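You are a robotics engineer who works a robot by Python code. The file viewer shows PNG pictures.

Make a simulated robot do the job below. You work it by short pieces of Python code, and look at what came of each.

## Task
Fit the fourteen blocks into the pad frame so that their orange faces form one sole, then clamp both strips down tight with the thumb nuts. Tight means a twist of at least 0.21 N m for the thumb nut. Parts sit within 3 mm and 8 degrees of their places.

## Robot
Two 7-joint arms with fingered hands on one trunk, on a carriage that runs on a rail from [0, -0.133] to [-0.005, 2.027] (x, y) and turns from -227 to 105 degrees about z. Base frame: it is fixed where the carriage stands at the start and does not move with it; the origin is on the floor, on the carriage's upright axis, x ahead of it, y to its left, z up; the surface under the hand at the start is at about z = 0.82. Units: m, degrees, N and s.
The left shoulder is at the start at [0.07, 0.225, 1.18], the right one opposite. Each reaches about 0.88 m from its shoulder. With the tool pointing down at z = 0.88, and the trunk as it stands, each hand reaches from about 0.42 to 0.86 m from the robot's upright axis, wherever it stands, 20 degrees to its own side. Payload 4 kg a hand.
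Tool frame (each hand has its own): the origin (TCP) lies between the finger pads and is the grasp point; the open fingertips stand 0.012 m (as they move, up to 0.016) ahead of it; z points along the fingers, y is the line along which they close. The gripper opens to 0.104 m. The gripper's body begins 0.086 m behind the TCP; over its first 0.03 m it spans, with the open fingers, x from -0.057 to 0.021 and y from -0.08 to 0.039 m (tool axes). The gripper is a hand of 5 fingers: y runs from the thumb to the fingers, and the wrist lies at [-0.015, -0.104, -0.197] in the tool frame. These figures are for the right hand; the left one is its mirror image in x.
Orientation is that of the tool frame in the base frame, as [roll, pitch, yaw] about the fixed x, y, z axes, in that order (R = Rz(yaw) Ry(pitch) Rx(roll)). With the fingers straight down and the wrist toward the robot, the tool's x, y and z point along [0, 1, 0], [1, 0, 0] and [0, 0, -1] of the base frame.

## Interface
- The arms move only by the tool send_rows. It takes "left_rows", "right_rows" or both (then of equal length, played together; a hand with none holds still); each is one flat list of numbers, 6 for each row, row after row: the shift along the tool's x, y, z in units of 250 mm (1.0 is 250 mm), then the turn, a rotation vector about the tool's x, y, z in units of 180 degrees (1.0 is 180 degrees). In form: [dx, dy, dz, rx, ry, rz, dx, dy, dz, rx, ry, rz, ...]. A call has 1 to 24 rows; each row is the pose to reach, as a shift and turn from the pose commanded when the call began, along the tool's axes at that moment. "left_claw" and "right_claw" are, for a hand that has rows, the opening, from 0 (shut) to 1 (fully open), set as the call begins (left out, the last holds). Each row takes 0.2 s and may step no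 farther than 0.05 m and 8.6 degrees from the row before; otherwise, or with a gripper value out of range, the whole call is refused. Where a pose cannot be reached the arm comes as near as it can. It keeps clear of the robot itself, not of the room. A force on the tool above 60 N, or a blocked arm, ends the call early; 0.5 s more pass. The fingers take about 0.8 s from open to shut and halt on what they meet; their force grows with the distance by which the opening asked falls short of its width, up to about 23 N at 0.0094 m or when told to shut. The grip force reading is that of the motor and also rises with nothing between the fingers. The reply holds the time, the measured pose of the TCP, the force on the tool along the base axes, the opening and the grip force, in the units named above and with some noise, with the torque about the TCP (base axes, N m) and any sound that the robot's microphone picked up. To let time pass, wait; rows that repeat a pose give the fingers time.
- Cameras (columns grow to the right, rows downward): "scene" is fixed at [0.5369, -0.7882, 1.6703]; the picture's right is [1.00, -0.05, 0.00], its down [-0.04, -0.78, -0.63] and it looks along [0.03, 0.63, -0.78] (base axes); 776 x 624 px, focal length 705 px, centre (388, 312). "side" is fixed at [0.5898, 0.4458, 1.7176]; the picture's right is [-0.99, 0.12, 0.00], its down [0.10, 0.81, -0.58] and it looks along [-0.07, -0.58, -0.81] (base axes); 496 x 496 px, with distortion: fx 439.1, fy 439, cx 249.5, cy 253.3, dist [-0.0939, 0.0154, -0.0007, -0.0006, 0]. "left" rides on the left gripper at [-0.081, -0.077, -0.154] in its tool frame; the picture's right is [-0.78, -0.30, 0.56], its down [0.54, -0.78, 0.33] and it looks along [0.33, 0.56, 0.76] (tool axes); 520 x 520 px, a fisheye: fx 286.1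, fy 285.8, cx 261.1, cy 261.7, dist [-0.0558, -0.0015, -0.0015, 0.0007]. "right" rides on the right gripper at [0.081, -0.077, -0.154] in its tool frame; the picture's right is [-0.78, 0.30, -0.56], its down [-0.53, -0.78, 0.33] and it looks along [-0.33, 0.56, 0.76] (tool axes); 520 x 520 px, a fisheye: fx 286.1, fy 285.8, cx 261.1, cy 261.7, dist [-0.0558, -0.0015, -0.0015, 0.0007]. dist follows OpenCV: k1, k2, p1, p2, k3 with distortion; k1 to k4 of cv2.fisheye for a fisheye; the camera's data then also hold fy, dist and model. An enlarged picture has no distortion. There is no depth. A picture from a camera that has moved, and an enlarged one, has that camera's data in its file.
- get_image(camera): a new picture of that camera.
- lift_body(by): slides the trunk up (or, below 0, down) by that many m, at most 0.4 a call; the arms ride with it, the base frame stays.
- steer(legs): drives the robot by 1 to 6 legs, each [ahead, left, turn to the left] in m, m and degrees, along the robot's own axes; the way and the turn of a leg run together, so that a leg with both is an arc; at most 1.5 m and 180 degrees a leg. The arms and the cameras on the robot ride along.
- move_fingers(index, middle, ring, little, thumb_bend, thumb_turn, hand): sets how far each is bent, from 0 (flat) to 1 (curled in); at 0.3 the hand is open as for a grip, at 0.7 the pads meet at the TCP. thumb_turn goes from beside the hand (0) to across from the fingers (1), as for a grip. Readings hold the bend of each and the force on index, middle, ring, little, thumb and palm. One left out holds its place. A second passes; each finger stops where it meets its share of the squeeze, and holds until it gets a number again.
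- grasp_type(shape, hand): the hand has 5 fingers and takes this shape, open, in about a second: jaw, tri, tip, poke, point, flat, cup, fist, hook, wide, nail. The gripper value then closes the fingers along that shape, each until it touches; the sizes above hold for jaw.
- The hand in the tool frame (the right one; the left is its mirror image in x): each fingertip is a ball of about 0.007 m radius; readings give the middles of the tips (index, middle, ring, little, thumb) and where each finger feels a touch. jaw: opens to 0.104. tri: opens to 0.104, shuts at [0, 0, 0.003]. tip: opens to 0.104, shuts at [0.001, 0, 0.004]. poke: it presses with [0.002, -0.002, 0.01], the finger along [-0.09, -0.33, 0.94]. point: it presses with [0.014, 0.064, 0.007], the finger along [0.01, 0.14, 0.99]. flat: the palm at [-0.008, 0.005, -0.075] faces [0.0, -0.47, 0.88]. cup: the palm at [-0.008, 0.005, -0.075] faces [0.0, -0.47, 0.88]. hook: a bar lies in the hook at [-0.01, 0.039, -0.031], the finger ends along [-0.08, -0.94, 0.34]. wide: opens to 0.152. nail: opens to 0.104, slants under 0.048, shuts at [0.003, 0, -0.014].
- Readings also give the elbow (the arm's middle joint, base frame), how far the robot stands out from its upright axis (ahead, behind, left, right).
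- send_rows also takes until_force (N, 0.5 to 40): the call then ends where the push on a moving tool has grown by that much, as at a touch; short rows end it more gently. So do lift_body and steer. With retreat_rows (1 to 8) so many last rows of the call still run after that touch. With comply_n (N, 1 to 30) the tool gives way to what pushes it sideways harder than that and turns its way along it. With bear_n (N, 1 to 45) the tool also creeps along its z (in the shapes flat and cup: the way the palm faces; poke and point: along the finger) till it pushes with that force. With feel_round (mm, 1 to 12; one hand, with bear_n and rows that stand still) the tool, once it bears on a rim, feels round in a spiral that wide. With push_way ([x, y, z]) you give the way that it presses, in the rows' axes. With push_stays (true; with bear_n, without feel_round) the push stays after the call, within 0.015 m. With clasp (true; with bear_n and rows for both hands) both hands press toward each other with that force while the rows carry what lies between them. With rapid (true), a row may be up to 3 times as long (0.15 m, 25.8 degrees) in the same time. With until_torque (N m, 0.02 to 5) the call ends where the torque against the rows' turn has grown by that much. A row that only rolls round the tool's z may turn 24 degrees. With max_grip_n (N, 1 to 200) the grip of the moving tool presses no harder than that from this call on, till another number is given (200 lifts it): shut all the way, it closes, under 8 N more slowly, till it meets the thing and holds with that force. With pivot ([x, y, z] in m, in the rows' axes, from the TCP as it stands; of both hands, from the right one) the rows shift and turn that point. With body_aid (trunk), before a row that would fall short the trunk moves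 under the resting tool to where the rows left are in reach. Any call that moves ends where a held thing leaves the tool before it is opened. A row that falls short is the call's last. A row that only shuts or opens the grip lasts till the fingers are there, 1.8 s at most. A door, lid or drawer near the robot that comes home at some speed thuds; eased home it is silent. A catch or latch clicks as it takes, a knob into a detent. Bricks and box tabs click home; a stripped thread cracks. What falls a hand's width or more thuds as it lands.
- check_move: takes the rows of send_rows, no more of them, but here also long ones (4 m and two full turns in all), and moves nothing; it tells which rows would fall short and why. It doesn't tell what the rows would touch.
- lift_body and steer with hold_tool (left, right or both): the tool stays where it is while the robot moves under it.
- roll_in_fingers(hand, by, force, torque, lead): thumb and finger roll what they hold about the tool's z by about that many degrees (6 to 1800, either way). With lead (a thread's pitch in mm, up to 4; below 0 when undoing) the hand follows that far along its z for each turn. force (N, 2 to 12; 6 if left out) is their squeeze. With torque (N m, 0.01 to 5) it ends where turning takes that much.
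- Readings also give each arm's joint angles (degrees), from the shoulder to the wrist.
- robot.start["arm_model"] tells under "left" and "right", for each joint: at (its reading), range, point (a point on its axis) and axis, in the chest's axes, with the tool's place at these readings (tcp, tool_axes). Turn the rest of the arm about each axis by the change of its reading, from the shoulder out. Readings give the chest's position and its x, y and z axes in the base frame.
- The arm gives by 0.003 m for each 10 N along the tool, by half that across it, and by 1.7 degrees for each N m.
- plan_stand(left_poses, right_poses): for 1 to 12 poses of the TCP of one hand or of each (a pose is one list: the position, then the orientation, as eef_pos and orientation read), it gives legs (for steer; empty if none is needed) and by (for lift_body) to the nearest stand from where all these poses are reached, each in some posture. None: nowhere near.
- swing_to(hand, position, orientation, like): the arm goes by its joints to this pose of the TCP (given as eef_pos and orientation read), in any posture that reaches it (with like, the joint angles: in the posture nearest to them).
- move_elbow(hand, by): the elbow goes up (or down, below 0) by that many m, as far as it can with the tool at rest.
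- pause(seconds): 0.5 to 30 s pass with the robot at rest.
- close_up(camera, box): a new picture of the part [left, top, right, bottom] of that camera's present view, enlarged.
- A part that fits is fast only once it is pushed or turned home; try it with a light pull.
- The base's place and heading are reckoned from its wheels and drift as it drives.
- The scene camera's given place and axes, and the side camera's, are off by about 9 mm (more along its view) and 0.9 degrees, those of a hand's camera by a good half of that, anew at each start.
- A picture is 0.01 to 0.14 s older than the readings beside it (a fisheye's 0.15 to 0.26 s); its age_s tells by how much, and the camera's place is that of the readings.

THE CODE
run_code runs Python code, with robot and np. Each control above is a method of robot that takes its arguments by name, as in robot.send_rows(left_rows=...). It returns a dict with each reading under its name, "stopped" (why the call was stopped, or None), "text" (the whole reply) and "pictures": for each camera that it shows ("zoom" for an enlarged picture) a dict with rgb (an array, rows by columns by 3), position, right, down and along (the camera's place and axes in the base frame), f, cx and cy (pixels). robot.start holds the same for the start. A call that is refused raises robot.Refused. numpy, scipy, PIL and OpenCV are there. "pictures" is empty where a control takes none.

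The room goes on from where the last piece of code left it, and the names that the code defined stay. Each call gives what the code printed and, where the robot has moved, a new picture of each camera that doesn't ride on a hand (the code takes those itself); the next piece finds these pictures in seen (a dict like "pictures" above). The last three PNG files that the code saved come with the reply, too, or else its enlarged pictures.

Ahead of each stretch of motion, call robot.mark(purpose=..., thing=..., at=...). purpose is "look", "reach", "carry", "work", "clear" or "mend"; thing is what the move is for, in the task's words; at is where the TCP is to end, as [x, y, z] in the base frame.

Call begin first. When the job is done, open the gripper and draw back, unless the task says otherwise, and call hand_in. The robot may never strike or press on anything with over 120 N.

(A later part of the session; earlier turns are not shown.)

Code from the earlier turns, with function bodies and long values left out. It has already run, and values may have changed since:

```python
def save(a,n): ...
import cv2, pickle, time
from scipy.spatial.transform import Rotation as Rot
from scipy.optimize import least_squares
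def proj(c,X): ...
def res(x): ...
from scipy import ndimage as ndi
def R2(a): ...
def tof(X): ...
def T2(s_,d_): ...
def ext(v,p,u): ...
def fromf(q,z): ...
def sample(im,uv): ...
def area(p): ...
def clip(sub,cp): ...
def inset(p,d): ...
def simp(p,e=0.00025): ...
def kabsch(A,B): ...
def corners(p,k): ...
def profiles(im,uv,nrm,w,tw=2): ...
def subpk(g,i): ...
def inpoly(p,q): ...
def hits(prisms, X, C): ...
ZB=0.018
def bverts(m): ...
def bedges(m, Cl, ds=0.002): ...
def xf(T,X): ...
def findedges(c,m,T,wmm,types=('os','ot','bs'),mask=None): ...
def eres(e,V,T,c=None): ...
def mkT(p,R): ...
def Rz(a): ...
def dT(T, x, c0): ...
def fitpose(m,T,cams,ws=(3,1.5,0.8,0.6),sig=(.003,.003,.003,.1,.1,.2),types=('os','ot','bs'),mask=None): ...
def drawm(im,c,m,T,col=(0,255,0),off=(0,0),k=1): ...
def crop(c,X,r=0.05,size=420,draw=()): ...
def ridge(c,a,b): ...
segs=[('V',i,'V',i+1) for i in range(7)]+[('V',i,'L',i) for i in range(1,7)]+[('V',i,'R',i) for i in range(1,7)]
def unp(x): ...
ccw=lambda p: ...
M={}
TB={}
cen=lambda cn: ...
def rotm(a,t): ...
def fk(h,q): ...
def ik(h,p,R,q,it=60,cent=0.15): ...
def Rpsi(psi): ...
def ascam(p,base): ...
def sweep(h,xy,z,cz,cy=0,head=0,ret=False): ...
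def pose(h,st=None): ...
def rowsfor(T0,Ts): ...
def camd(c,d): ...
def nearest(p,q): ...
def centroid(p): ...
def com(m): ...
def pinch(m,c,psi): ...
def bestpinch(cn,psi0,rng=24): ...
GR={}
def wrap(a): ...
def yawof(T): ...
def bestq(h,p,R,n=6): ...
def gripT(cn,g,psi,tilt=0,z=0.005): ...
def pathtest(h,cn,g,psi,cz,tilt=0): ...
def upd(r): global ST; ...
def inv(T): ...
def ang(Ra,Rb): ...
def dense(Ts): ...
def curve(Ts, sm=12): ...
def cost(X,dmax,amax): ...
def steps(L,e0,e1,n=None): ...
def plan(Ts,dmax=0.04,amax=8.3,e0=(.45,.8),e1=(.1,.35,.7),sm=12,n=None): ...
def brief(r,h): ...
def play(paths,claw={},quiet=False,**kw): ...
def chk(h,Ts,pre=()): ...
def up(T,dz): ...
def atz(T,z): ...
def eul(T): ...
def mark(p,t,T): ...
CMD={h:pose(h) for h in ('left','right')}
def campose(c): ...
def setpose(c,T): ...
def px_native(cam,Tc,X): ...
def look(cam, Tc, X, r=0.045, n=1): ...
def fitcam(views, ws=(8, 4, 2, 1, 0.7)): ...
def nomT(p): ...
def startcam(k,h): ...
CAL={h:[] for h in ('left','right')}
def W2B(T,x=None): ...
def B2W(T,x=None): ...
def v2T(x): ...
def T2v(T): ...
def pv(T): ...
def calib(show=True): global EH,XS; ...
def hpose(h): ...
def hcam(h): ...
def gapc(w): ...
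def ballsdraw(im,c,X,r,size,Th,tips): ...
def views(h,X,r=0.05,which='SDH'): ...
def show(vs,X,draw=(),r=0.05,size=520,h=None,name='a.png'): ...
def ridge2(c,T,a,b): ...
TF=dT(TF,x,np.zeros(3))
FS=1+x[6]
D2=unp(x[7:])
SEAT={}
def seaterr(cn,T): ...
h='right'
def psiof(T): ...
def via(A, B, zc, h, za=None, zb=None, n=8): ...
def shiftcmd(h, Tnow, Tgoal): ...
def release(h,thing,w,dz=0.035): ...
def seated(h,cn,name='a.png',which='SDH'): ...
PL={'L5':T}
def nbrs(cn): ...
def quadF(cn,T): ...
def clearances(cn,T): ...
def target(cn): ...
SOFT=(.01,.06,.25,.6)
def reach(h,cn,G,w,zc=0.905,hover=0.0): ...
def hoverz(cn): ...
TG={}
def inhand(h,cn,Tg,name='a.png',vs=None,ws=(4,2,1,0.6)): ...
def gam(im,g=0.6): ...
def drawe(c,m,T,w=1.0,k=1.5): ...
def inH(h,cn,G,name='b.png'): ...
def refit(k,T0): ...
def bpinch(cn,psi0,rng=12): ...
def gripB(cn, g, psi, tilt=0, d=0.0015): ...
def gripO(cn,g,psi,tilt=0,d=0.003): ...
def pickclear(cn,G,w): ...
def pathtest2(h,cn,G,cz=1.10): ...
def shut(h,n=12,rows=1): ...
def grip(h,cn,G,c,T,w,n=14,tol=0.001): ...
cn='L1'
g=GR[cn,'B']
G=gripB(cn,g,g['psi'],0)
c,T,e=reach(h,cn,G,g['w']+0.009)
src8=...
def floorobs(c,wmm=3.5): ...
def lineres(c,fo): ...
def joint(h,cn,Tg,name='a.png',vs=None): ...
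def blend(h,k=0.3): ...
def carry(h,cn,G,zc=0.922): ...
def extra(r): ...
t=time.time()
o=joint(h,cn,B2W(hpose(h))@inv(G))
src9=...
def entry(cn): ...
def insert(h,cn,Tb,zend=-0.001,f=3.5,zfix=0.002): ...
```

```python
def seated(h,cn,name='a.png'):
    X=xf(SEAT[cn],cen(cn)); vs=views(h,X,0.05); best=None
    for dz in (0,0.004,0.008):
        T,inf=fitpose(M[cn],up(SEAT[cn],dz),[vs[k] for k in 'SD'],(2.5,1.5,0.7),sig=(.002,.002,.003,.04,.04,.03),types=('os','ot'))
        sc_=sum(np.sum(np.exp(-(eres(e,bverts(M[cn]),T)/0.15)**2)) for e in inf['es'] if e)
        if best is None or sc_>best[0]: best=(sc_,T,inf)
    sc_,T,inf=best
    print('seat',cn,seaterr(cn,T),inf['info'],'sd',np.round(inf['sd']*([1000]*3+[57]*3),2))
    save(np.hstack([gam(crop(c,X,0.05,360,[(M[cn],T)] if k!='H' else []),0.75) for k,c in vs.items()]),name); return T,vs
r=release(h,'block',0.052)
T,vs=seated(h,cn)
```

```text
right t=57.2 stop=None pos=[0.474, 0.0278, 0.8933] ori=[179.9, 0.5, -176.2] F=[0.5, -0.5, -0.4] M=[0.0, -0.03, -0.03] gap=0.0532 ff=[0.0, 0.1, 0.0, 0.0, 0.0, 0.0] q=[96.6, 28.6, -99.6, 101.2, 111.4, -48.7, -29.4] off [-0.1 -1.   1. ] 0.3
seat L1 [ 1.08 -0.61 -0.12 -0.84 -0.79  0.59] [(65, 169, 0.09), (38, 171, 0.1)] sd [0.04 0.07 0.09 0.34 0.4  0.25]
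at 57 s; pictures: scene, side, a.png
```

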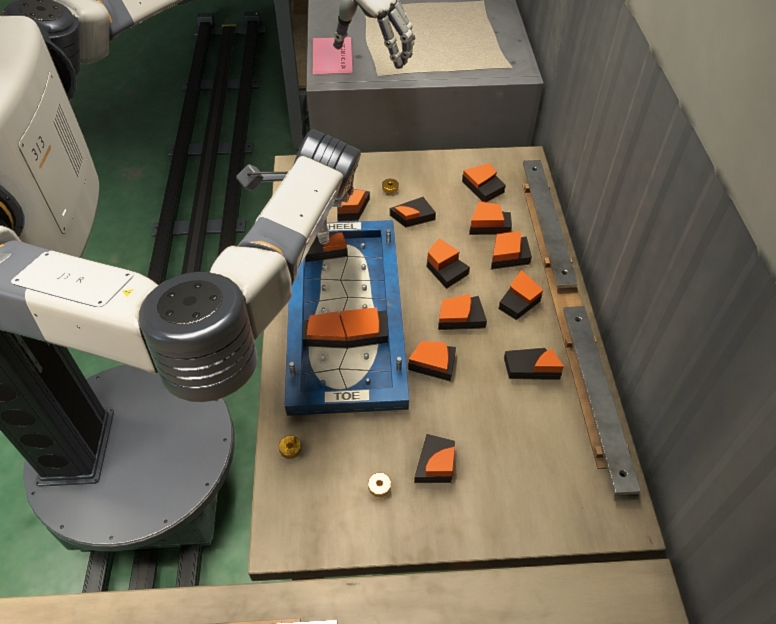

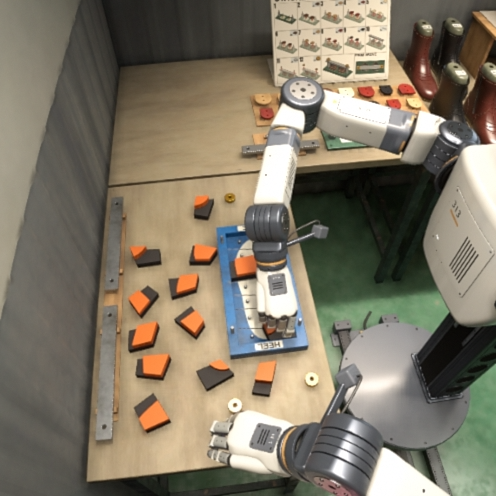

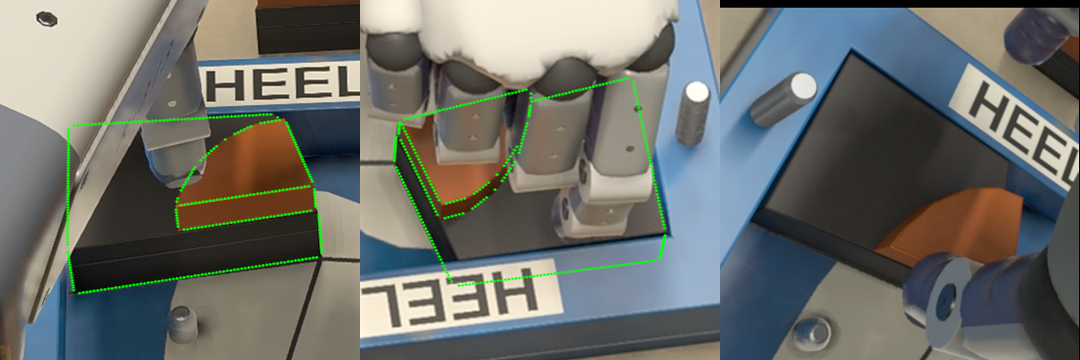

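```python
def flat(cn,T):
    # a seated block lies flat on the floor
    e=seaterr(cn,T); c0=cen(cn); c0[2]=M[cn]['h']*0.8; d=xf(T,c0)-xf(SEAT[cn],c0)
    return dT(SEAT[cn],np.r_[d[:2],0,0,0,np.radians(e[5])],c0)
PL[cn]=flat(cn,T); PL['L5']=flat('L5',PL['L5']); PL['R5']=flat('R5',PL['R5']); blend(h)
cn='R7'; g=GR[cn,'B']; G=gripB(cn,g,g['psi'],20)
c,T,e=reach(h,cn,G,g['w']+0.010)
assert np.abs(e).max()<0.004
grip(h,cn,G,c,T,g['w'])
o=carry(h,cn,G)
```

```text
Traceback (most recent call last):
  File "code40", line 7, in <module>
    c,T,e=reach(h,cn,G,g['w']+0.010)
          ~~~~~^^^^^^^^^^^^^^^^^^^^^
RuntimeError: right hand would fall short: row 21 (row 21: the arm is stretched; short by 0.02 m and 211.0 degrees; another posture of the arm reaches the last pose; with body_aid the robot looks for a place from which the rows are in reach)
at 57 s; pictures: scene, side
```

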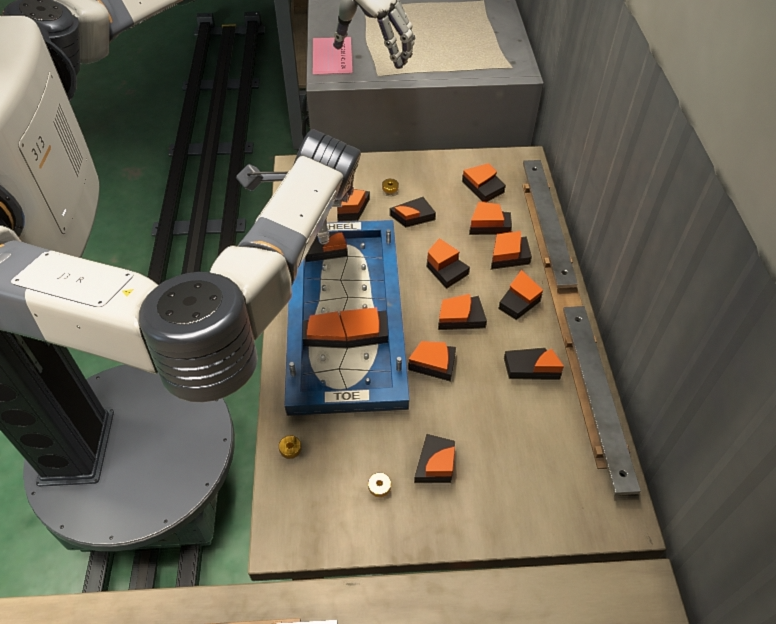

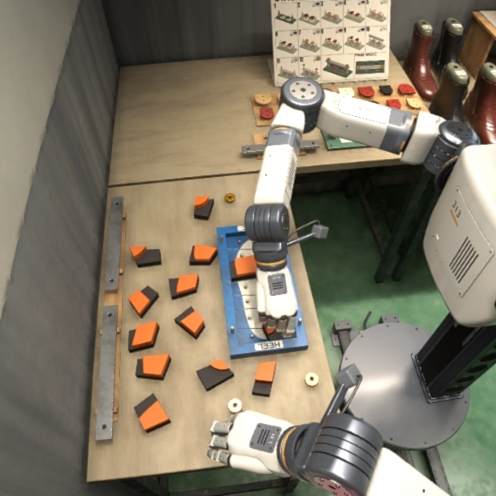

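```python
def rowsfor(T0,Ts):
    out=[]; prev=np.zeros(3)
    for T in Ts:
        D=np.linalg.inv(T0)@T; v=Rot.from_matrix(D[:3,:3]).as_rotvec(); n=np.linalg.norm(v)
        if n>1.5:
            v2=v*(1-2*np.pi/n)
            if np.linalg.norm(v2-prev)<np.linalg.norm(v-prev): v=v2
        prev=v; out+=list(D[:3,3]/0.25)+list(v/np.pi)
    return [float(v) for v in out]
c,T,e=reach(h,cn,G,g['w']+0.010)
assert np.abs(e).max()<0.004
grip(h,cn,G,c,T,g['w'])
o=carry(h,cn,G)
```

```text
right t=60.4 stop=None pos=[0.6542, -0.1139, 0.9029] ori=[179.8, -11.5, 76.0] F=[-0.1, 0.5, -0.5] M=[-0.01, 0.0, 0.02] gap=0.0531 ff=[0.1, 0.0, 0.0, 0.0, 0.1, 0.0] q=[109.5, 31.3, -118.1, 94.9, 66.4, -54.8, 93.3] off [3.7 1.4 0.8] 0.17
right t=63.4 stop=None pos=[0.774, -0.2156, 0.8419] ori=[180.0, -20.1, -0.2] F=[0.4, 0.0, -0.5] M=[0.01, 0.01, 0.02] gap=0.0531 ff=[0.0, 0.1, 0.1, 0.0, 0.1, 0.0] q=[91.1, 5.9, -117.2, 37.7, 70.8, -81.3, 134.4] off [-0.1  0.6  1.6] 0.18
grip error in block axes [ 0.31 -1.92  1.63] [(110, 172, 0.06)] [ 0.28 -1.82 -0.82  0.04  0.   -0.68]
right t=65.2 stop=None pos=[0.7755, -0.2146, 0.8405] ori=[180.0, -20.1, -0.2] F=[1.2, 0.7, 0.0] M=[-0.02, 0.01, 0.03] gap=0.0366 ff=[11.4, 0.0, 0.1, 0.1, 11.5, 0.0] q=[90.9, 5.7, -117.2, 36.9, 70.7, -81.0, 134.0] off [1.  3.5 1.9] 0.18
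target [-0.19  0.11  0.    0.    0.   -0.03] [('L7', [1.1, 1.3]), ('w', [0.6, 0.6]), ('w', [0.6, 0.6]), ('R6', [1.1, 1.1])]
right t=71.7 stop=None pos=[0.5328, -0.233, 0.8709] ori=[-179.9, -19.8, 177.1] F=[-0.3, 0.3, -0.5] M=[-0.01, -0.02, 0.0] gap=0.0353 ff=[13.3, 0.0, 0.0, 0.0, 13.3, 0.0] q=[87.5, 47.5, -94.7, 73.5, 131.9, -81.9, -60.1] off [1.3 2.3 0.5] 0.18
block [ 2.27  2.   22.57 -1.06 -0.08  0.34] S,D,H,floor [(19, 0.11), (101, 0.1), (109, 0.09), (97, 0.03)] inhand [ 0.9 -0.7  0.1 -1.2  0.   0.4] hand [0.7 1.4 0.1 0.2 0.  0. ]
at 72 s; pictures: scene, side, a.png
```

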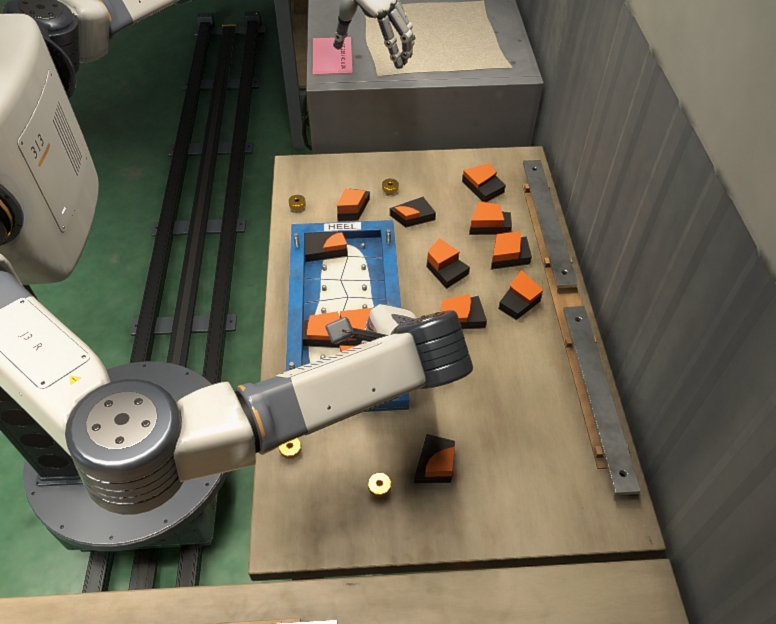

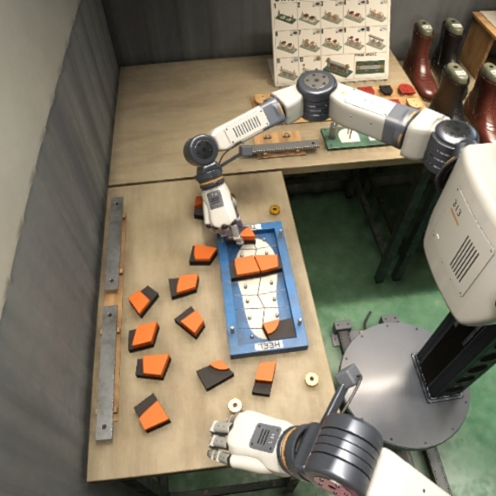

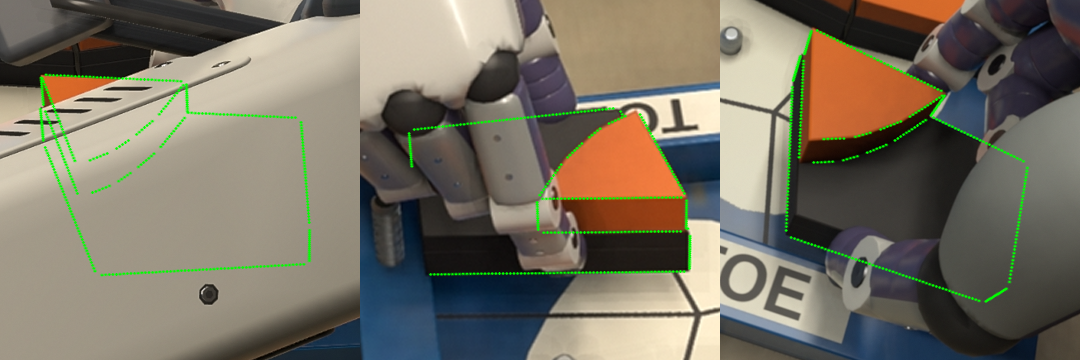

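```python
def finish(h,cn,o,zend,wnext,drop=True):
    r,zb=insert(h,cn,o['F'],zend=zend)
    if drop or zb>0.0025:
        o2=joint(h,cn,B2W(hpose(h))@inv(o['G']),'b.png'); e=seaterr(cn,o2['F'])
        if e[2]>12.5 or np.hypot(e[0],e[1])>1.7 or np.abs(e[3:5]).max()>4: print('NOT RELEASED'); return o2
    release(h,'block',wnext); T,vs=seated(h,cn); blend(h); e=seaterr(cn,T)
    if abs(e[2])<0.9 and np.abs(e[3:5]).max()<1.8: PL[cn]=flat(cn,T); print('SEATED',cn)
    else: print('CHECK',cn)
    return T
T=finish(h,cn,o,0.005,0.053)
```

```text
entry [-1.    0.91  0.    0.    0.   -0.02]
right t=73.4 stop=stopped in row 6 (right hand): the force on the tool changed by as much as was asked; the commanded pose now lies on the row's line, as far along as the tool got pos=[0.5296, -0.2352, 0.8662] ori=[179.1, -19.9, 177.4] F=[0.3, 0.8, 0.2] M=[-0.03, 0.0, -0.04] gap=0.0351 ff=[13.9, 0.0, 0.0, 0.0, 13.9, 0.0] q=[88.3, 48.4, -96.7, 73.9, 133.7, -81.0, -61.5] off [ 0.2  1.6 13.3] 0.39
block bottom about 18.3 mm
block [-0.62 -1.25 17.91 -2.08 -0.37  0.1 ] S,D,H,floor [(26, 0.04), (96, 0.08), (107, 0.09), (81, 0.01)] inhand [-0.9 -0.7  0.2 -2.  -0.2 -0.3] hand [ 1.1 -0.5 -0.  -0.1 -0.2  0.2]
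NOT RELEASED
at 73 s; pictures: scene, side, b.png
```

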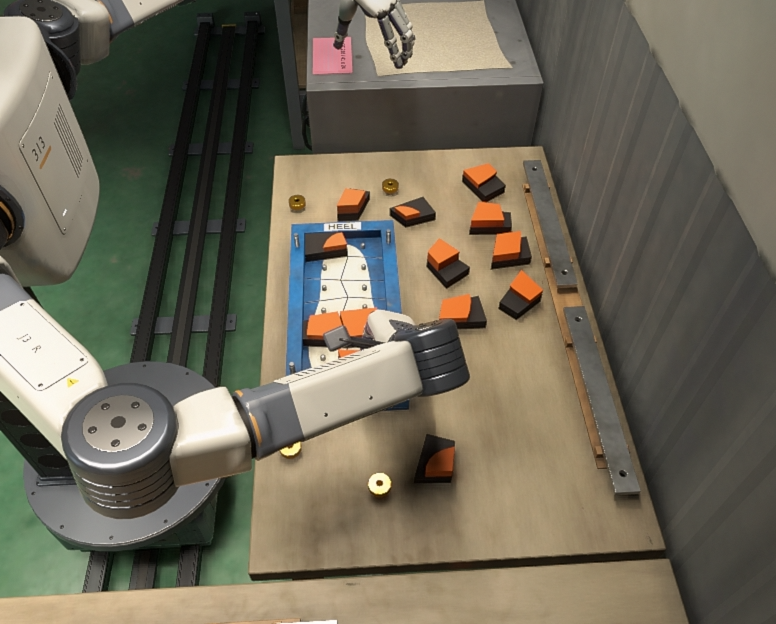

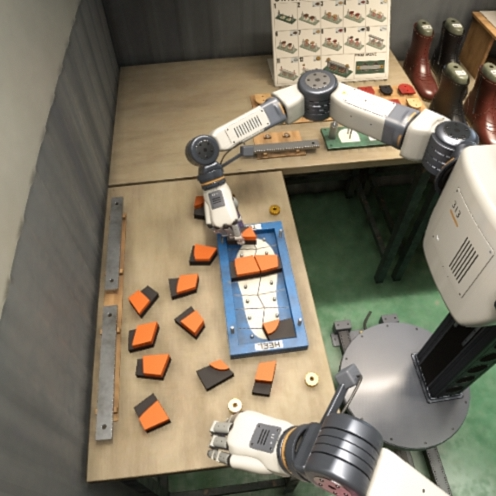

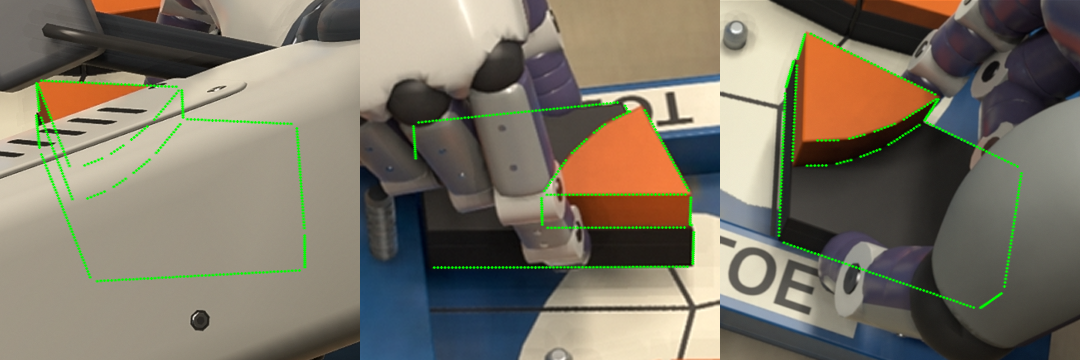

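```python
def insert(h,cn,Tb,zend=-0.001,f=3.5,zfix=0.002):
    z0=seaterr(cn,Tb)[2]/1000; En=entry(cn); print('entry',seaterr(cn,En))
    W=[CMD[h]]; pp=[]
    if z0>0.016:
        a=shiftcmd(h,Tb,up(En,z0-zfix)); pp=plan([CMD[h],a],dmax=0.003,e0=(),e1=(),sm=0); W=[a,shiftcmd(h,Tb,up(En,0.0155))]
    if zend<0.011: W.append(shiftcmd(h,Tb,up(TG[cn],min(0.011,z0-0.001))))
    W.append(shiftcmd(h,Tb,up(TG[cn],zend)))
    pp+=plan(W,dmax=0.004,e0=(.25,.6),e1=(.5,),sm=0); allp=[CMD[h]]+pp; r=play({h:pp},until_force=f)
    if r['stopped']:
        k=int(r['stopped'].split('row ')[1].split()[0].strip(':')); 
        z=pose(h)[2,3]-0.0007; zs=np.array([T[2,3] for T in allp]); i=k
        while i>1 and zs[i-1]<z and zs[i-2]>zs[i-1]: i-=1
        t=np.clip((zs[i-1]-z)/(zs[i-1]-zs[i]+1e-9),0,1)
        CMD[h]=allp[i-1]@v2T(T2v(inv(allp[i-1])@allp[i])*t)
    zb=z0+pose(h)[2,3]-allp[0][2,3]; print('block bottom about %.1f mm'%(zb*1000)); return r,zb
def finish(h,cn,o,zend,wnext,drop=True,zfix=0.002):
    r,zb=insert(h,cn,o['F'],zend=zend,zfix=zfix)
    if drop or zb>0.0025:
        o2=joint(h,cn,B2W(hpose(h))@inv(o['G']),'b.png'); e=seaterr(cn,o2['F'])
        if e[2]>12.5 or np.hypot(e[0],e[1])>1.7 or np.abs(e[3:5]).max()>4: print('NOT RELEASED'); return o2
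    release(h,'block',wnext); T,vs=seated(h,cn); blend(h); e=seaterr(cn,T)
    if abs(e[2])<0.9 and np.abs(e[3:5]).max()<1.8: PL[cn]=flat(cn,T); print('SEATED',cn)
    else: print('CHECK',cn)
    return T
T=finish(h,cn,T,0.005,0.053,zfix=-0.002)
```

```text
entry [-1.    0.91  0.    0.    0.   -0.02]
right t=75.2 stop=stopped in row 6 (right hand): the force on the tool changed by as much as was asked; the commanded pose now lies on the row's line, as far along as the tool got pos=[0.5305, -0.2354, 0.8603] ori=[177.1, -20.2, 177.6] F=[-0.6, 0.7, -0.8] M=[-0.04, -0.01, 0.02] gap=0.0344 ff=[13.0, 0.0, 0.1, 0.0, 14.1, 0.1] q=[86.5, 48.3, -95.4, 72.7, 134.8, -81.0, -62.8] off [ 1.3 -0.   7.7] 0.46
block bottom about 12.7 mm
block [-0.05  0.61 11.97  0.8   0.66 -0.64] S,D,H,floor [(20, 0.12), (96, 0.1), (109, 0.09), (83, 0.02)] inhand [-1.2  0.9 -1.3  1.2  0.8 -0.4] hand [ 1.5 -0.3  1.3 -0.3 -0.1 -0.1]
right t=77.1 stop=None pos=[0.5294, -0.2372, 0.8956] ori=[176.8, -20.4, 177.7] F=[0.0, -0.7, 0.4] M=[-0.02, -0.02, 0.0] gap=0.0543 ff=[0.0, 0.0, 0.0, 0.1, 0.0, 0.1] q=[89.2, 49.3, -93.6, 74.0, 135.0, -83.8, -59.7] off [ 0.4 -2.1  1. ] 0.14
seat R7 [-0.54  2.97  3.79 -0.32  0.23 -1.32] [None, (72, 160, 0.03)] sd [0.16 1.32 1.73 0.28 0.51 0.33]
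CHECK R7
at 77 s; pictures: scene, side, b.png, a.png
```

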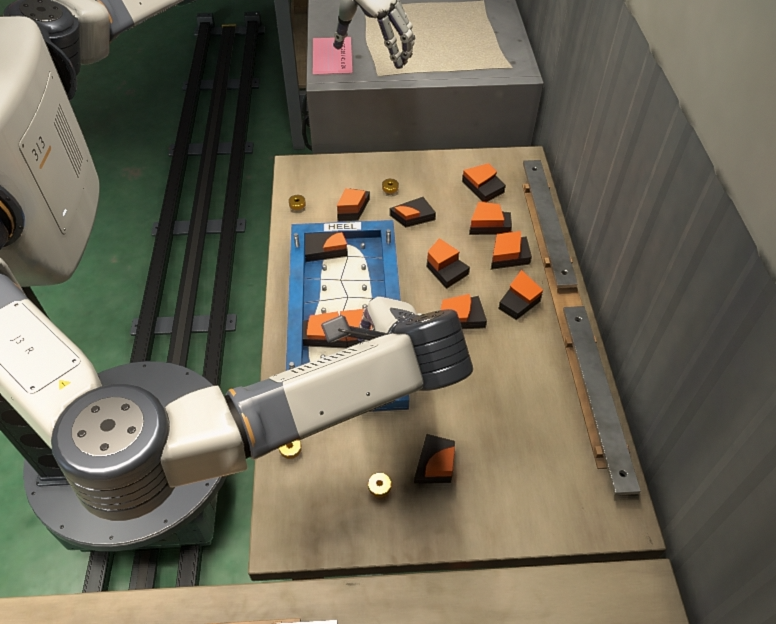

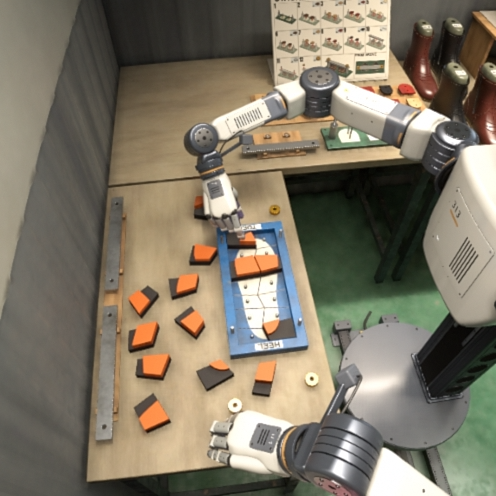

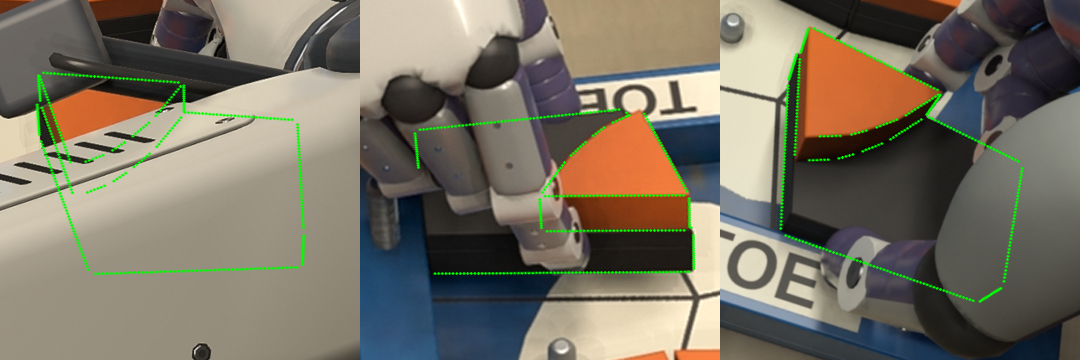

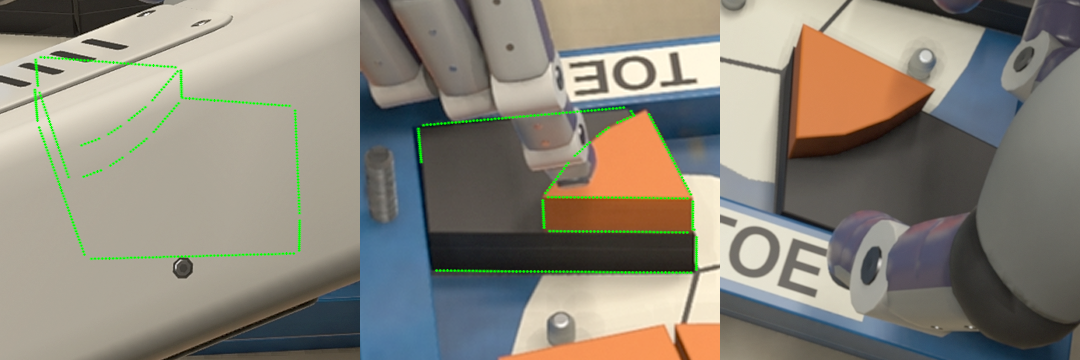

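```python
srcj=src8[src8.index('def joint'):src8.index('def blend')]
srcj=srcj.replace("def joint(h,cn,Tg,name='a.png',vs=None):","def joint(h,cn,Tg,name='a.png',vs=None,free=False):")
srcj=srcj.replace("Tc=dT(Tc0,x[6:],cc); return Tc@inv(Tc0)@dT(Tg,x[:6],c0),Tc","Tc=dT(Tc0,x[6:],cc); return (dT(Tg,x[:6],c0) if free else Tc@inv(Tc0)@dT(Tg,x[:6],c0)),Tc")
srcj=srcj.replace("for d in ([0,0],[2,0],[-2,0],[0,2],[0,-2]):","ty=('os','ot') if free else ('os','ot','bs')\n    for d in (([0,0,0],[0,0,4],[0,0,8]) if free else ([0,0,0],[2,0,0],[-2,0,0],[0,2,0],[0,-2,0])):")
srcj=srcj.replace("x[:2]=np.array(d)/1000","x[:3]=np.array(d)/1000").replace("findedges(vs[k],m,T,w)","findedges(vs[k],m,T,w,ty)").replace("findedges(setpose(vs['H'],Tc),m,T,w)","findedges(setpose(vs['H'],Tc),m,T,w,ty)")
srcj=srcj.replace("[crop(setpose(vs[k],Tc) if k=='H' else vs[k],X,0.05,360,[(m,T)]) for k in 'SDH']","[gam(crop(setpose(vs[k],Tc) if k=='H' else vs[k],X,0.05,330,[(m,T)]),0.8) for k in 'SDH']")
exec(srcj)
def seated(h,cn,name='a.png'):
    o=joint(h,cn,SEAT[cn],name,free=True); return o['F'],o['vs']
def release(h,thing,w,dz=0.035):
    T=up(CMD[h],dz); mark('clear',thing,T)
    return play({h:[CMD[h]]+plan([CMD[h],T],dmax=0.02,e0=(.4,.9),e1=(.04,.35))},claw={h:gapc(w)},quiet=True)
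T,vs=seated(h,cn)
```

```text
block [-0.81  0.25  0.09 -0.2   0.19 -1.21] S,D,H,floor [(0, 0), (72, 0.05), (71, 0.06), (79, 0.01)] inhand [-0.8  0.3  0.1 -0.2  0.2 -1.2] hand [ 0.9 -1.   1.1 -0.3 -0.2 -0. ]
at 77 s; pictures: a.png
```

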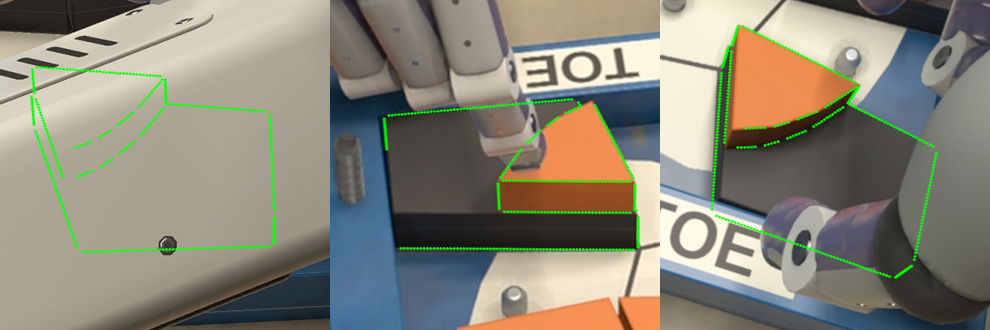

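```python
PL[cn]=flat(cn,T)
src10=r'''
def xn(cn): return ('R' if cn[0]=='L' else 'L')+cn[1]
def solvepose(cn,cost,k=0.25):
    c0=cen(cn)
    def f(x):
        T=dT(SEAT[cn],np.r_[x[:2],0,0,0,x[2]],c0); r=[cost(n,d*1000) for n,d in clearances(cn,T)]
        return np.r_[np.concatenate(r),x[:2]*1000*k,x[2]*12]
    s=least_squares(f,np.zeros(3),x_scale=[1e-4,1e-4,.01]); return dT(SEAT[cn],np.r_[s.x[:2],0,0,0,s.x[2]],c0)
def entry1(cn): return solvepose(cn,lambda n,d:np.exp(-d/0.9)*(n in PL),0.15)
def entry(cn): return solvepose(cn,lambda n,d:np.exp(-(d+(1.2 if n==xn(cn) else 0))/0.7)*(n in PL or n=='w'),0.2)
def target(cn): return solvepose(cn,lambda n,d:np.exp(-(d-(0 if n in PL or n=='w' else 0.5)+(0.6 if n==xn(cn) and n in PL else 0))/0.6),0.9)
def cl_(cn,T): return (seaterr(cn,T)[[0,1,5]].tolist(),[(k,np.round(d*1000,1).tolist()) for k,d in clearances(cn,T) if k in PL or k=='w'])
def shiftcmd(h,Tnow,Tgoal,k=0.4):
    T=W2B(Tgoal@inv(Tnow)@B2W(CMD[h])); T[:2,3]+=k*np.clip((pose(h)-CMD[h])[:2,3],-0.002,0.002); return T
def carry(h,cn,G,zc=0.922):
    TG[cn]=target(cn); E1=entry1(cn) if any(k in PL for k in nbrs(cn)) else entry(cn); print('entry1',cl_(cn,E1)); print('entry2',cl_(cn,entry(cn)))
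    B=W2B(up(E1,hoverz(cn))@G); mark('carry','block',W2B(TG[cn]@G))
    zc=max(zc+G[2,3]-0.028,B[2,3]+0.02)
    pp=plan(via(CMD[h],B,zc,h),sm=7,e0=(.25,.6),e1=SOFT); c=chk(h,pp)
    if c!='every row is in reach': raise RuntimeError(c)
    if len(pp)>24:
        k=max(2,len(pp)-24); r=play({h:pp[:k]},quiet=True)
        if r['stopped']: raise RuntimeError(r['stopped'])
        pp=pp[k:]
    r=play({h:pp})
    if r['stopped']: raise RuntimeError(r['stopped'])
    o=joint(h,cn,B2W(hpose(h))@inv(G)); CAL[h].append((o['hp'],o['Tc'],None,1.0)); print(cl_(cn,o['F'])); return o
def guarded(h,pp,f):
    allp=[CMD[h]]+pp; r=play({h:pp},until_force=f)
    if r['stopped']:
        k=int(r['stopped'].split('row ')[1].split()[0].strip(':'))
        z=pose(h)[2,3]-0.0007; zs=np.array([T[2,3] for T in allp]); i=k
        while i>1 and zs[i-1]<z and zs[i-2]>zs[i-1]: i-=1
        t=np.clip((zs[i-1]-z)/(zs[i-1]-zs[i]+1e-9),0,1)
        CMD[h]=allp[i-1]@v2T(T2v(inv(allp[i-1])@allp[i])*t)
    return r
def stage1(h,cn,o,z=0.0215,zfix=0.001):
    Tb=o['F']; z0=seaterr(cn,Tb)[2]/1000; E1=entry1(cn)
    a=shiftcmd(h,Tb,up(E1,z0-zfix)); pp=plan([CMD[h],a],dmax=0.003,e0=(),e1=(),sm=0)
    pp+=plan([a,shiftcmd(h,Tb,up(E1,z))],dmax=0.004,e0=(.25,.6),e1=(.03,.4),sm=0)
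    r=guarded(h,pp,3); o2=joint(h,cn,B2W(hpose(h))@inv(o['G'])); print(cl_(cn,o2['F'])); o2['stopped']=r['stopped']; return o2
def insert(h,cn,Tb,zend=-0.001,f=3.5,zfix=0.001):
    z0=seaterr(cn,Tb)[2]/1000; En=entry(cn); W=[CMD[h]]; pp=[]; zz=pose(h)[2,3]
    if z0>0.016:
        a=shiftcmd(h,Tb,up(En,z0-zfix)); pp=plan([CMD[h],a],dmax=0.003,e0=(),e1=(),sm=0); W=[a,shiftcmd(h,Tb,up(En,0.0155))]
    if zend<0.011: W.append(shiftcmd(h,Tb,up(TG[cn],min(0.011,z0-0.001))))
    W.append(shiftcmd(h,Tb,up(TG[cn],zend)))
    pp+=plan(W,dmax=0.004,e0=(.25,.6),e1=(.5,),sm=0); r=guarded(h,pp,f)
    zb=z0+pose(h)[2,3]-zz; print('block bottom about %.1f mm'%(zb*1000)); return r,zb
def finish(h,cn,o,zend,wnext,drop=True,zfix=0.001,zmax=12.5):
    r,zb=insert(h,cn,o['F'],zend=zend,zfix=zfix)
    if drop or zb>0.003:
        o2=joint(h,cn,B2W(hpose(h))@inv(o['G']),'b.png'); e=seaterr(cn,o2['F'])
        if e[2]>zmax or np.hypot(e[0],e[1])>1.7 or np.abs(e[3:5]).max()>4: print('NOT RELEASED'); return o2
    release(h,'block',wnext); T,vs=seated(h,cn); e=seaterr(cn,T); blend(h,0.12)
    if abs(e[2])<0.9 and np.abs(e[3:5]).max()<1.8: PL[cn]=flat(cn,T); print('SEATED',cn)
    else: print('CHECK',cn)
    return T
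'''
exec(src10); calib(8)
cn='L7'; g=GR[cn,'B']; G=gripB(cn,g,g['psi'],0)
c,T,e=reach(h,cn,G,g['w']+0.010)
assert np.abs(e).max()<0.004
grip(h,cn,G,c,T,g['w'])
o=carry(h,cn,G)
```

```text
sim [-0.79  1.99  1.42 -0.05 -0.04 -0.18  0.15] sd [0.35 0.34 1.23 0.04 0.04 0.07 0.1 ]
right [ 1.83  2.27 -7.5  -0.26  0.09 -0.12]
left [ 1.29  1.47 15.67  0.07  0.39 -0.14]
('right', array([ 0.51,  0.25,  0.4 ,  0.04,  0.1 , -0.1 ]))
('right', array([-0.14, -0.27,  0.11,  0.08,  0.13,  0.05]))
('right', array([ 1.18, -0.57, -0.98,  0.11, -0.04, -0.01]))
('right', array([ 0.07, -0.17,  0.28, -0.12, -0.14,  0.11]))
('right', array([-2.14,  0.23,  0.34,  0.04,  0.03,  0.16]))
('right', array([-1.08, -0.96, -0.61, -0.43, -0.72,  0.49]))
('right', array([ 0.21, -1.22, -0.75,  0.18,  0.  , -0.62]))
('right', array([-0.23,  0.95, -0.18, -0.16,  0.02, -0.08]))
right t=80.9 stop=None pos=[0.6212, -0.364, 0.8413] ori=[-179.9, 0.2, 75.2] F=[0.0, -0.5, -0.3] M=[-0.01, -0.02, -0.01] gap=0.0542 ff=[0.1, 0.0, 0.1, 0.1, 0.0, 0.0] q=[100.0, 60.7, -113.2, 96.9, 58.9, -54.6, 64.7] off [0.9 0.5 0.5] 0.25
grip error in block axes [0.8  2.29 2.3 ] [(92, 148, 0.05)] [-1.46  1.83 -2.02 -0.54  0.03 -0.13]
right t=82.9 stop=None pos=[0.6198, -0.3635, 0.8391] ori=[180.0, 0.3, 75.3] F=[-0.3, 0.3, 0.6] M=[0.03, 0.04, 0.03] gap=0.0389 ff=[13.1, 0.0, 0.1, 0.0, 13.1, 0.0] q=[99.8, 60.8, -113.2, 97.4, 58.3, -54.6, 65.4] off [ 1.4 -0.5  0.6] 0.35
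entry1 ([-1.08, -0.31, -0.21], [('w', [-0.2, -0.4]), ('w', [0.2, 0.1]), ('R7', [1.8, 2.4])])
entry2 ([0.49, 0.93, -0.19], [('w', [1.3, 1.2]), ('w', [1.5, 1.3]), ('R7', [-0.1, 0.6])])
right t=87.2 stop=None pos=[0.4769, -0.2361, 0.886] ori=[-179.8, 0.2, -176.1] F=[0.0, -0.2, -0.5] M=[0.03, -0.01, 0.01] gap=0.0388 ff=[13.1, 0.0, 0.0, 0.0, 13.2, 0.1] q=[96.0, 63.9, -100.5, 103.0, 124.1, -65.1, -64.0] off [ 2.6 -0.9  0.3] 0.24
block [ 1.9  -1.36 38.68 -0.54  0.25 -0.01] S,D,H,floor [(18, 0.03), (81, 0.06), (73, 0.08), (61, 0.04)] inhand [ 1.4  0.1  1.  -0.4  0.4  0.5] hand [ 0.4 -0.5  0.2 -0.1 -0.1 -0.2]
([1.9, -1.36, -0.01], [('w', [2.7, 2.6]), ('w', [-0.9, -0.9]), ('R7', [-0.9, -0.1])])
at 87 s; pictures: scene, side, a.png
```

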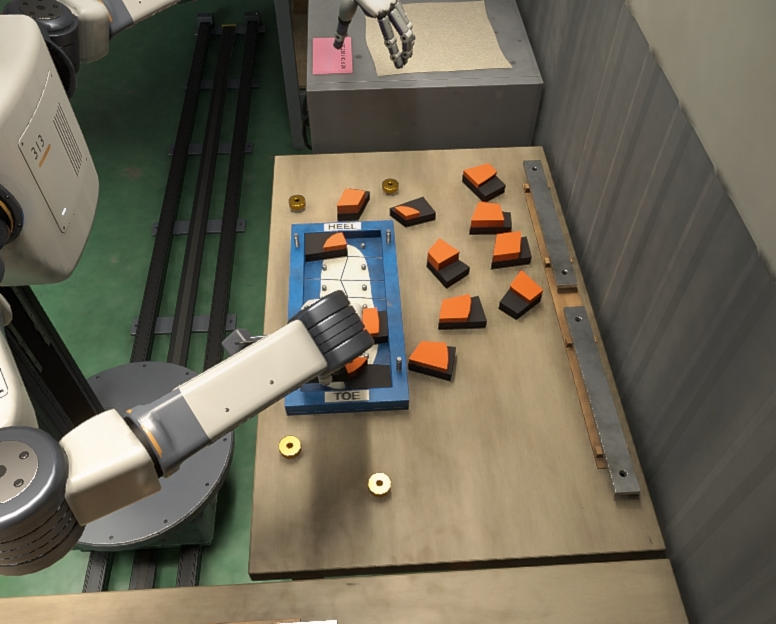

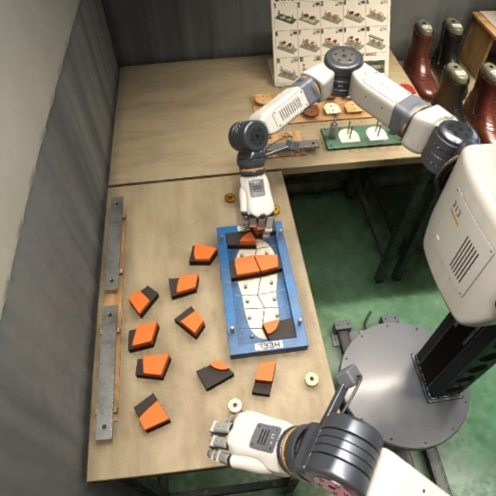

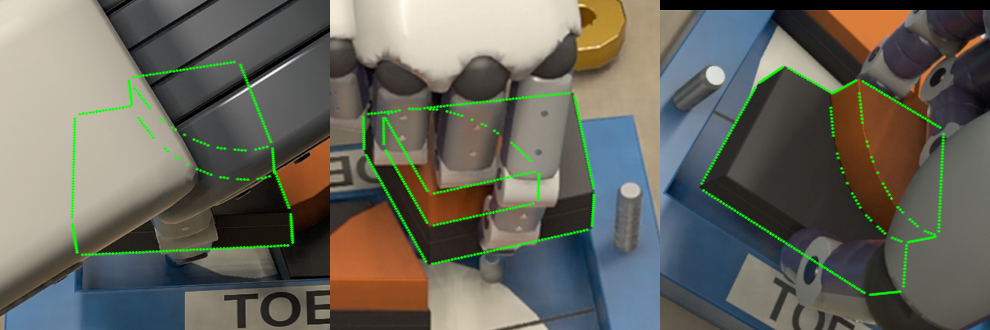

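```python
o1=stage1(h,cn,o)
if not o1['stopped']: T=finish(h,cn,o1,0.006,0.058,zmax=13.5)
```

```text
right t=89.0 stop=None pos=[0.4746, -0.2334, 0.8678] ori=[179.5, 0.2, -176.1] F=[-1.0, 0.7, -0.3] M=[0.03, -0.01, 0.01] gap=0.0388 ff=[13.2, 0.0, 0.1, 0.1, 13.1, 0.0] q=[93.5, 64.1, -100.7, 103.2, 123.6, -63.0, -65.5] off [ 2.6  1.3 -0.7] 0.2
block [-0.09  0.13 20.46  0.22  0.26  0.05] S,D,H,floor [(3, 0.06), (72, 0.04), (64, 0.08), (54, 0.04)] inhand [-0.3  0.7 -0.4  0.  -0.1  0.1] hand [ 0.6 -1.1 -0.2  0.1  0.2  0.1]
([-0.09, 0.13, 0.05], [('w', [0.7, 0.7]), ('w', [0.5, 0.7]), ('R7', [0.6, 1.4])])
right t=91.1 stop=stopped in row 7 (right hand): the force on the tool changed by as much as was asked; the commanded pose now lies on the row's line, as far along as the tool got pos=[0.4732, -0.2335, 0.8582] ori=[179.6, 0.7, -176.1] F=[-1.4, 0.5, 0.7] M=[0.03, -0.02, -0.01] gap=0.0389 ff=[13.4, 0.1, 0.0, 0.1, 13.5, 0.0] q=[92.2, 64.3, -100.5, 103.4, 122.8, -61.8, -66.2] off [0.2 0.7 4.1] 0.34
block bottom about 10.9 mm
block [  3.23   0.12  11.29   1.86 -14.86  -0.1 ] S,D,H,floor [(5, 1.75), (62, 0.04), (52, 0.07), (58, 0.02)] inhand [ -0.8   1.5  -0.5   1.8 -14.7  -0.3] hand [ 0.4 -2.1  1.1 -0.  -0.1  0.2]
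NOT RELEASED
at 91 s; pictures: scene, side, a.png, b.png
```

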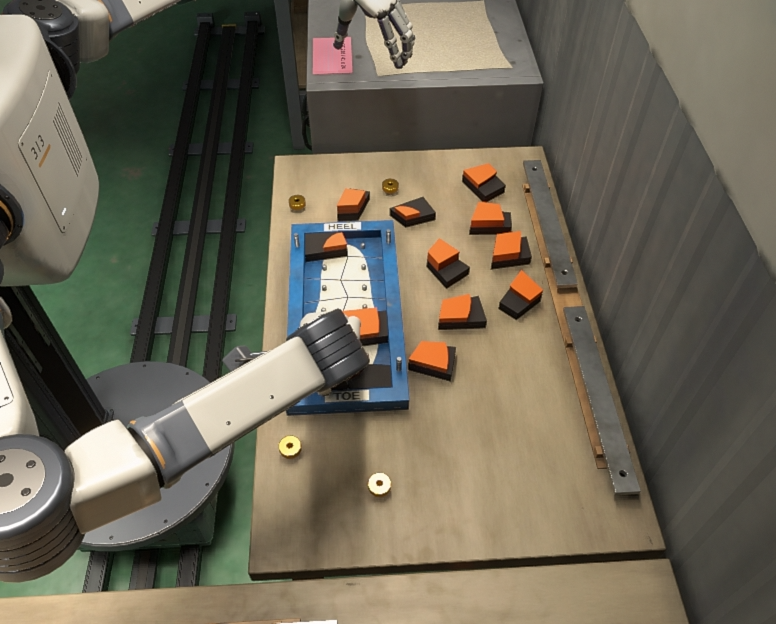

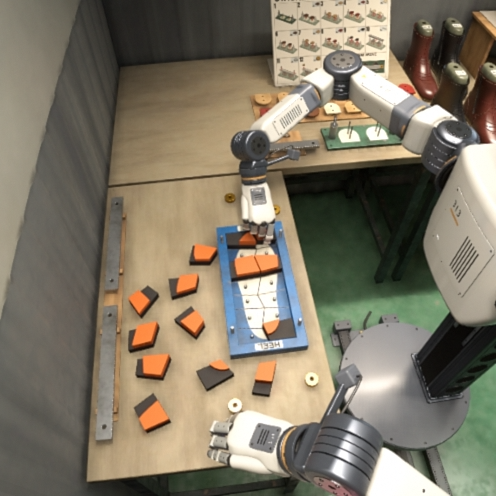

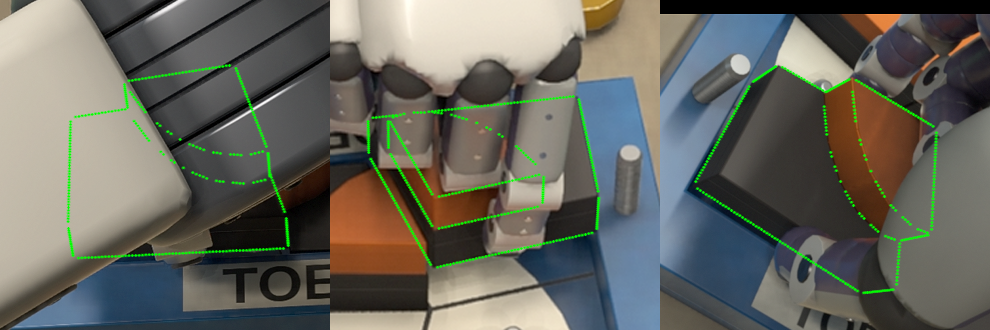

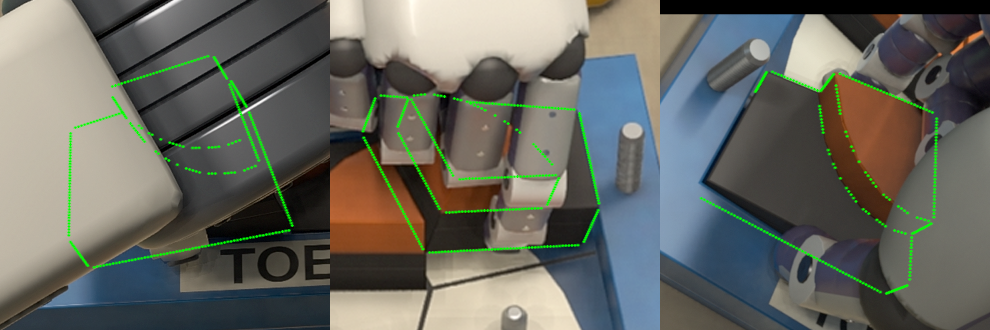

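```python
def shiftcmd(h,Tnow,Tgoal): return W2B(Tgoal@inv(Tnow)@B2W(CMD[h]))
def entry(cn): return solvepose(cn,lambda n,d:np.exp(-d/0.7)*(n in PL or n=='w'),0.2)
def target(cn): return solvepose(cn,lambda n,d:np.exp(-(d-(0 if n in PL or n=='w' else 0.5))/0.6),0.9)
def entry1(cn): return solvepose(cn,lambda n,d:np.exp(-d/0.8)*(1 if n in PL else 0.15 if n=='w' else 0),0.15)
TG[cn]=target(cn); print(cl_(cn,entry(cn)),cl_(cn,TG[cn]))
o2=T; Tb=o2['F']; goal=up(entry1(cn),0.0225)
A_=shiftcmd(h,Tb,goal); mark('mend','block',A_)
pp=plan([CMD[h],up(CMD[h],0.004),A_],dmax=0.003,amax=3,e0=(.6,),e1=(.03,.4),sm=0); print(chk(h,pp))
r=play({h:pp},max_grip_n=20)
o1=joint(h,cn,B2W(hpose(h))@inv(o2['G'])); print(cl_(cn,o1['F']))
```

```text
([0.02, 0.71, -0.43], [('w', [0.9, 0.6]), ('w', [1.4, 1.0]), ('R7', [0.6, 1.0])]) ([0.05, 0.02, -0.13], [('w', [0.9, 0.8]), ('w', [0.5, 0.4]), ('R7', [0.6, 1.3])])
every row is in reach
right t=93.1 stop=None pos=[0.4766, -0.2352, 0.867] ori=[-179.2, -14.2, -176.6] F=[0.3, 0.3, -0.2] M=[0.03, 0.0, 0.03] gap=0.0352 ff=[18.4, 0.0, 0.1, 0.0, 18.3, 0.0] q=[92.0, 56.4, -100.3, 91.5, 129.9, -75.1, -62.0] off [ 2.8 -1.5 -1.6] 0.27
block [-1.4  -0.87 21.1  -1.98  9.62  1.06] S,D,H,floor [(3, 0.89), (67, 0.1), (74, 0.16), (54, 0.01)] inhand [-0.8  1.5 -0.2 -1.7 10.6  1.3] hand [ 1.3 -0.7 -0.3 -0.  -0.9  0.1]
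([-1.4, -0.87, 1.06], [('w', [-0.6, 0.2]), ('w', [-0.9, 0.2]), ('R7', [2.1, 3.7])])
at 93 s; pictures: scene, side, a.png
```

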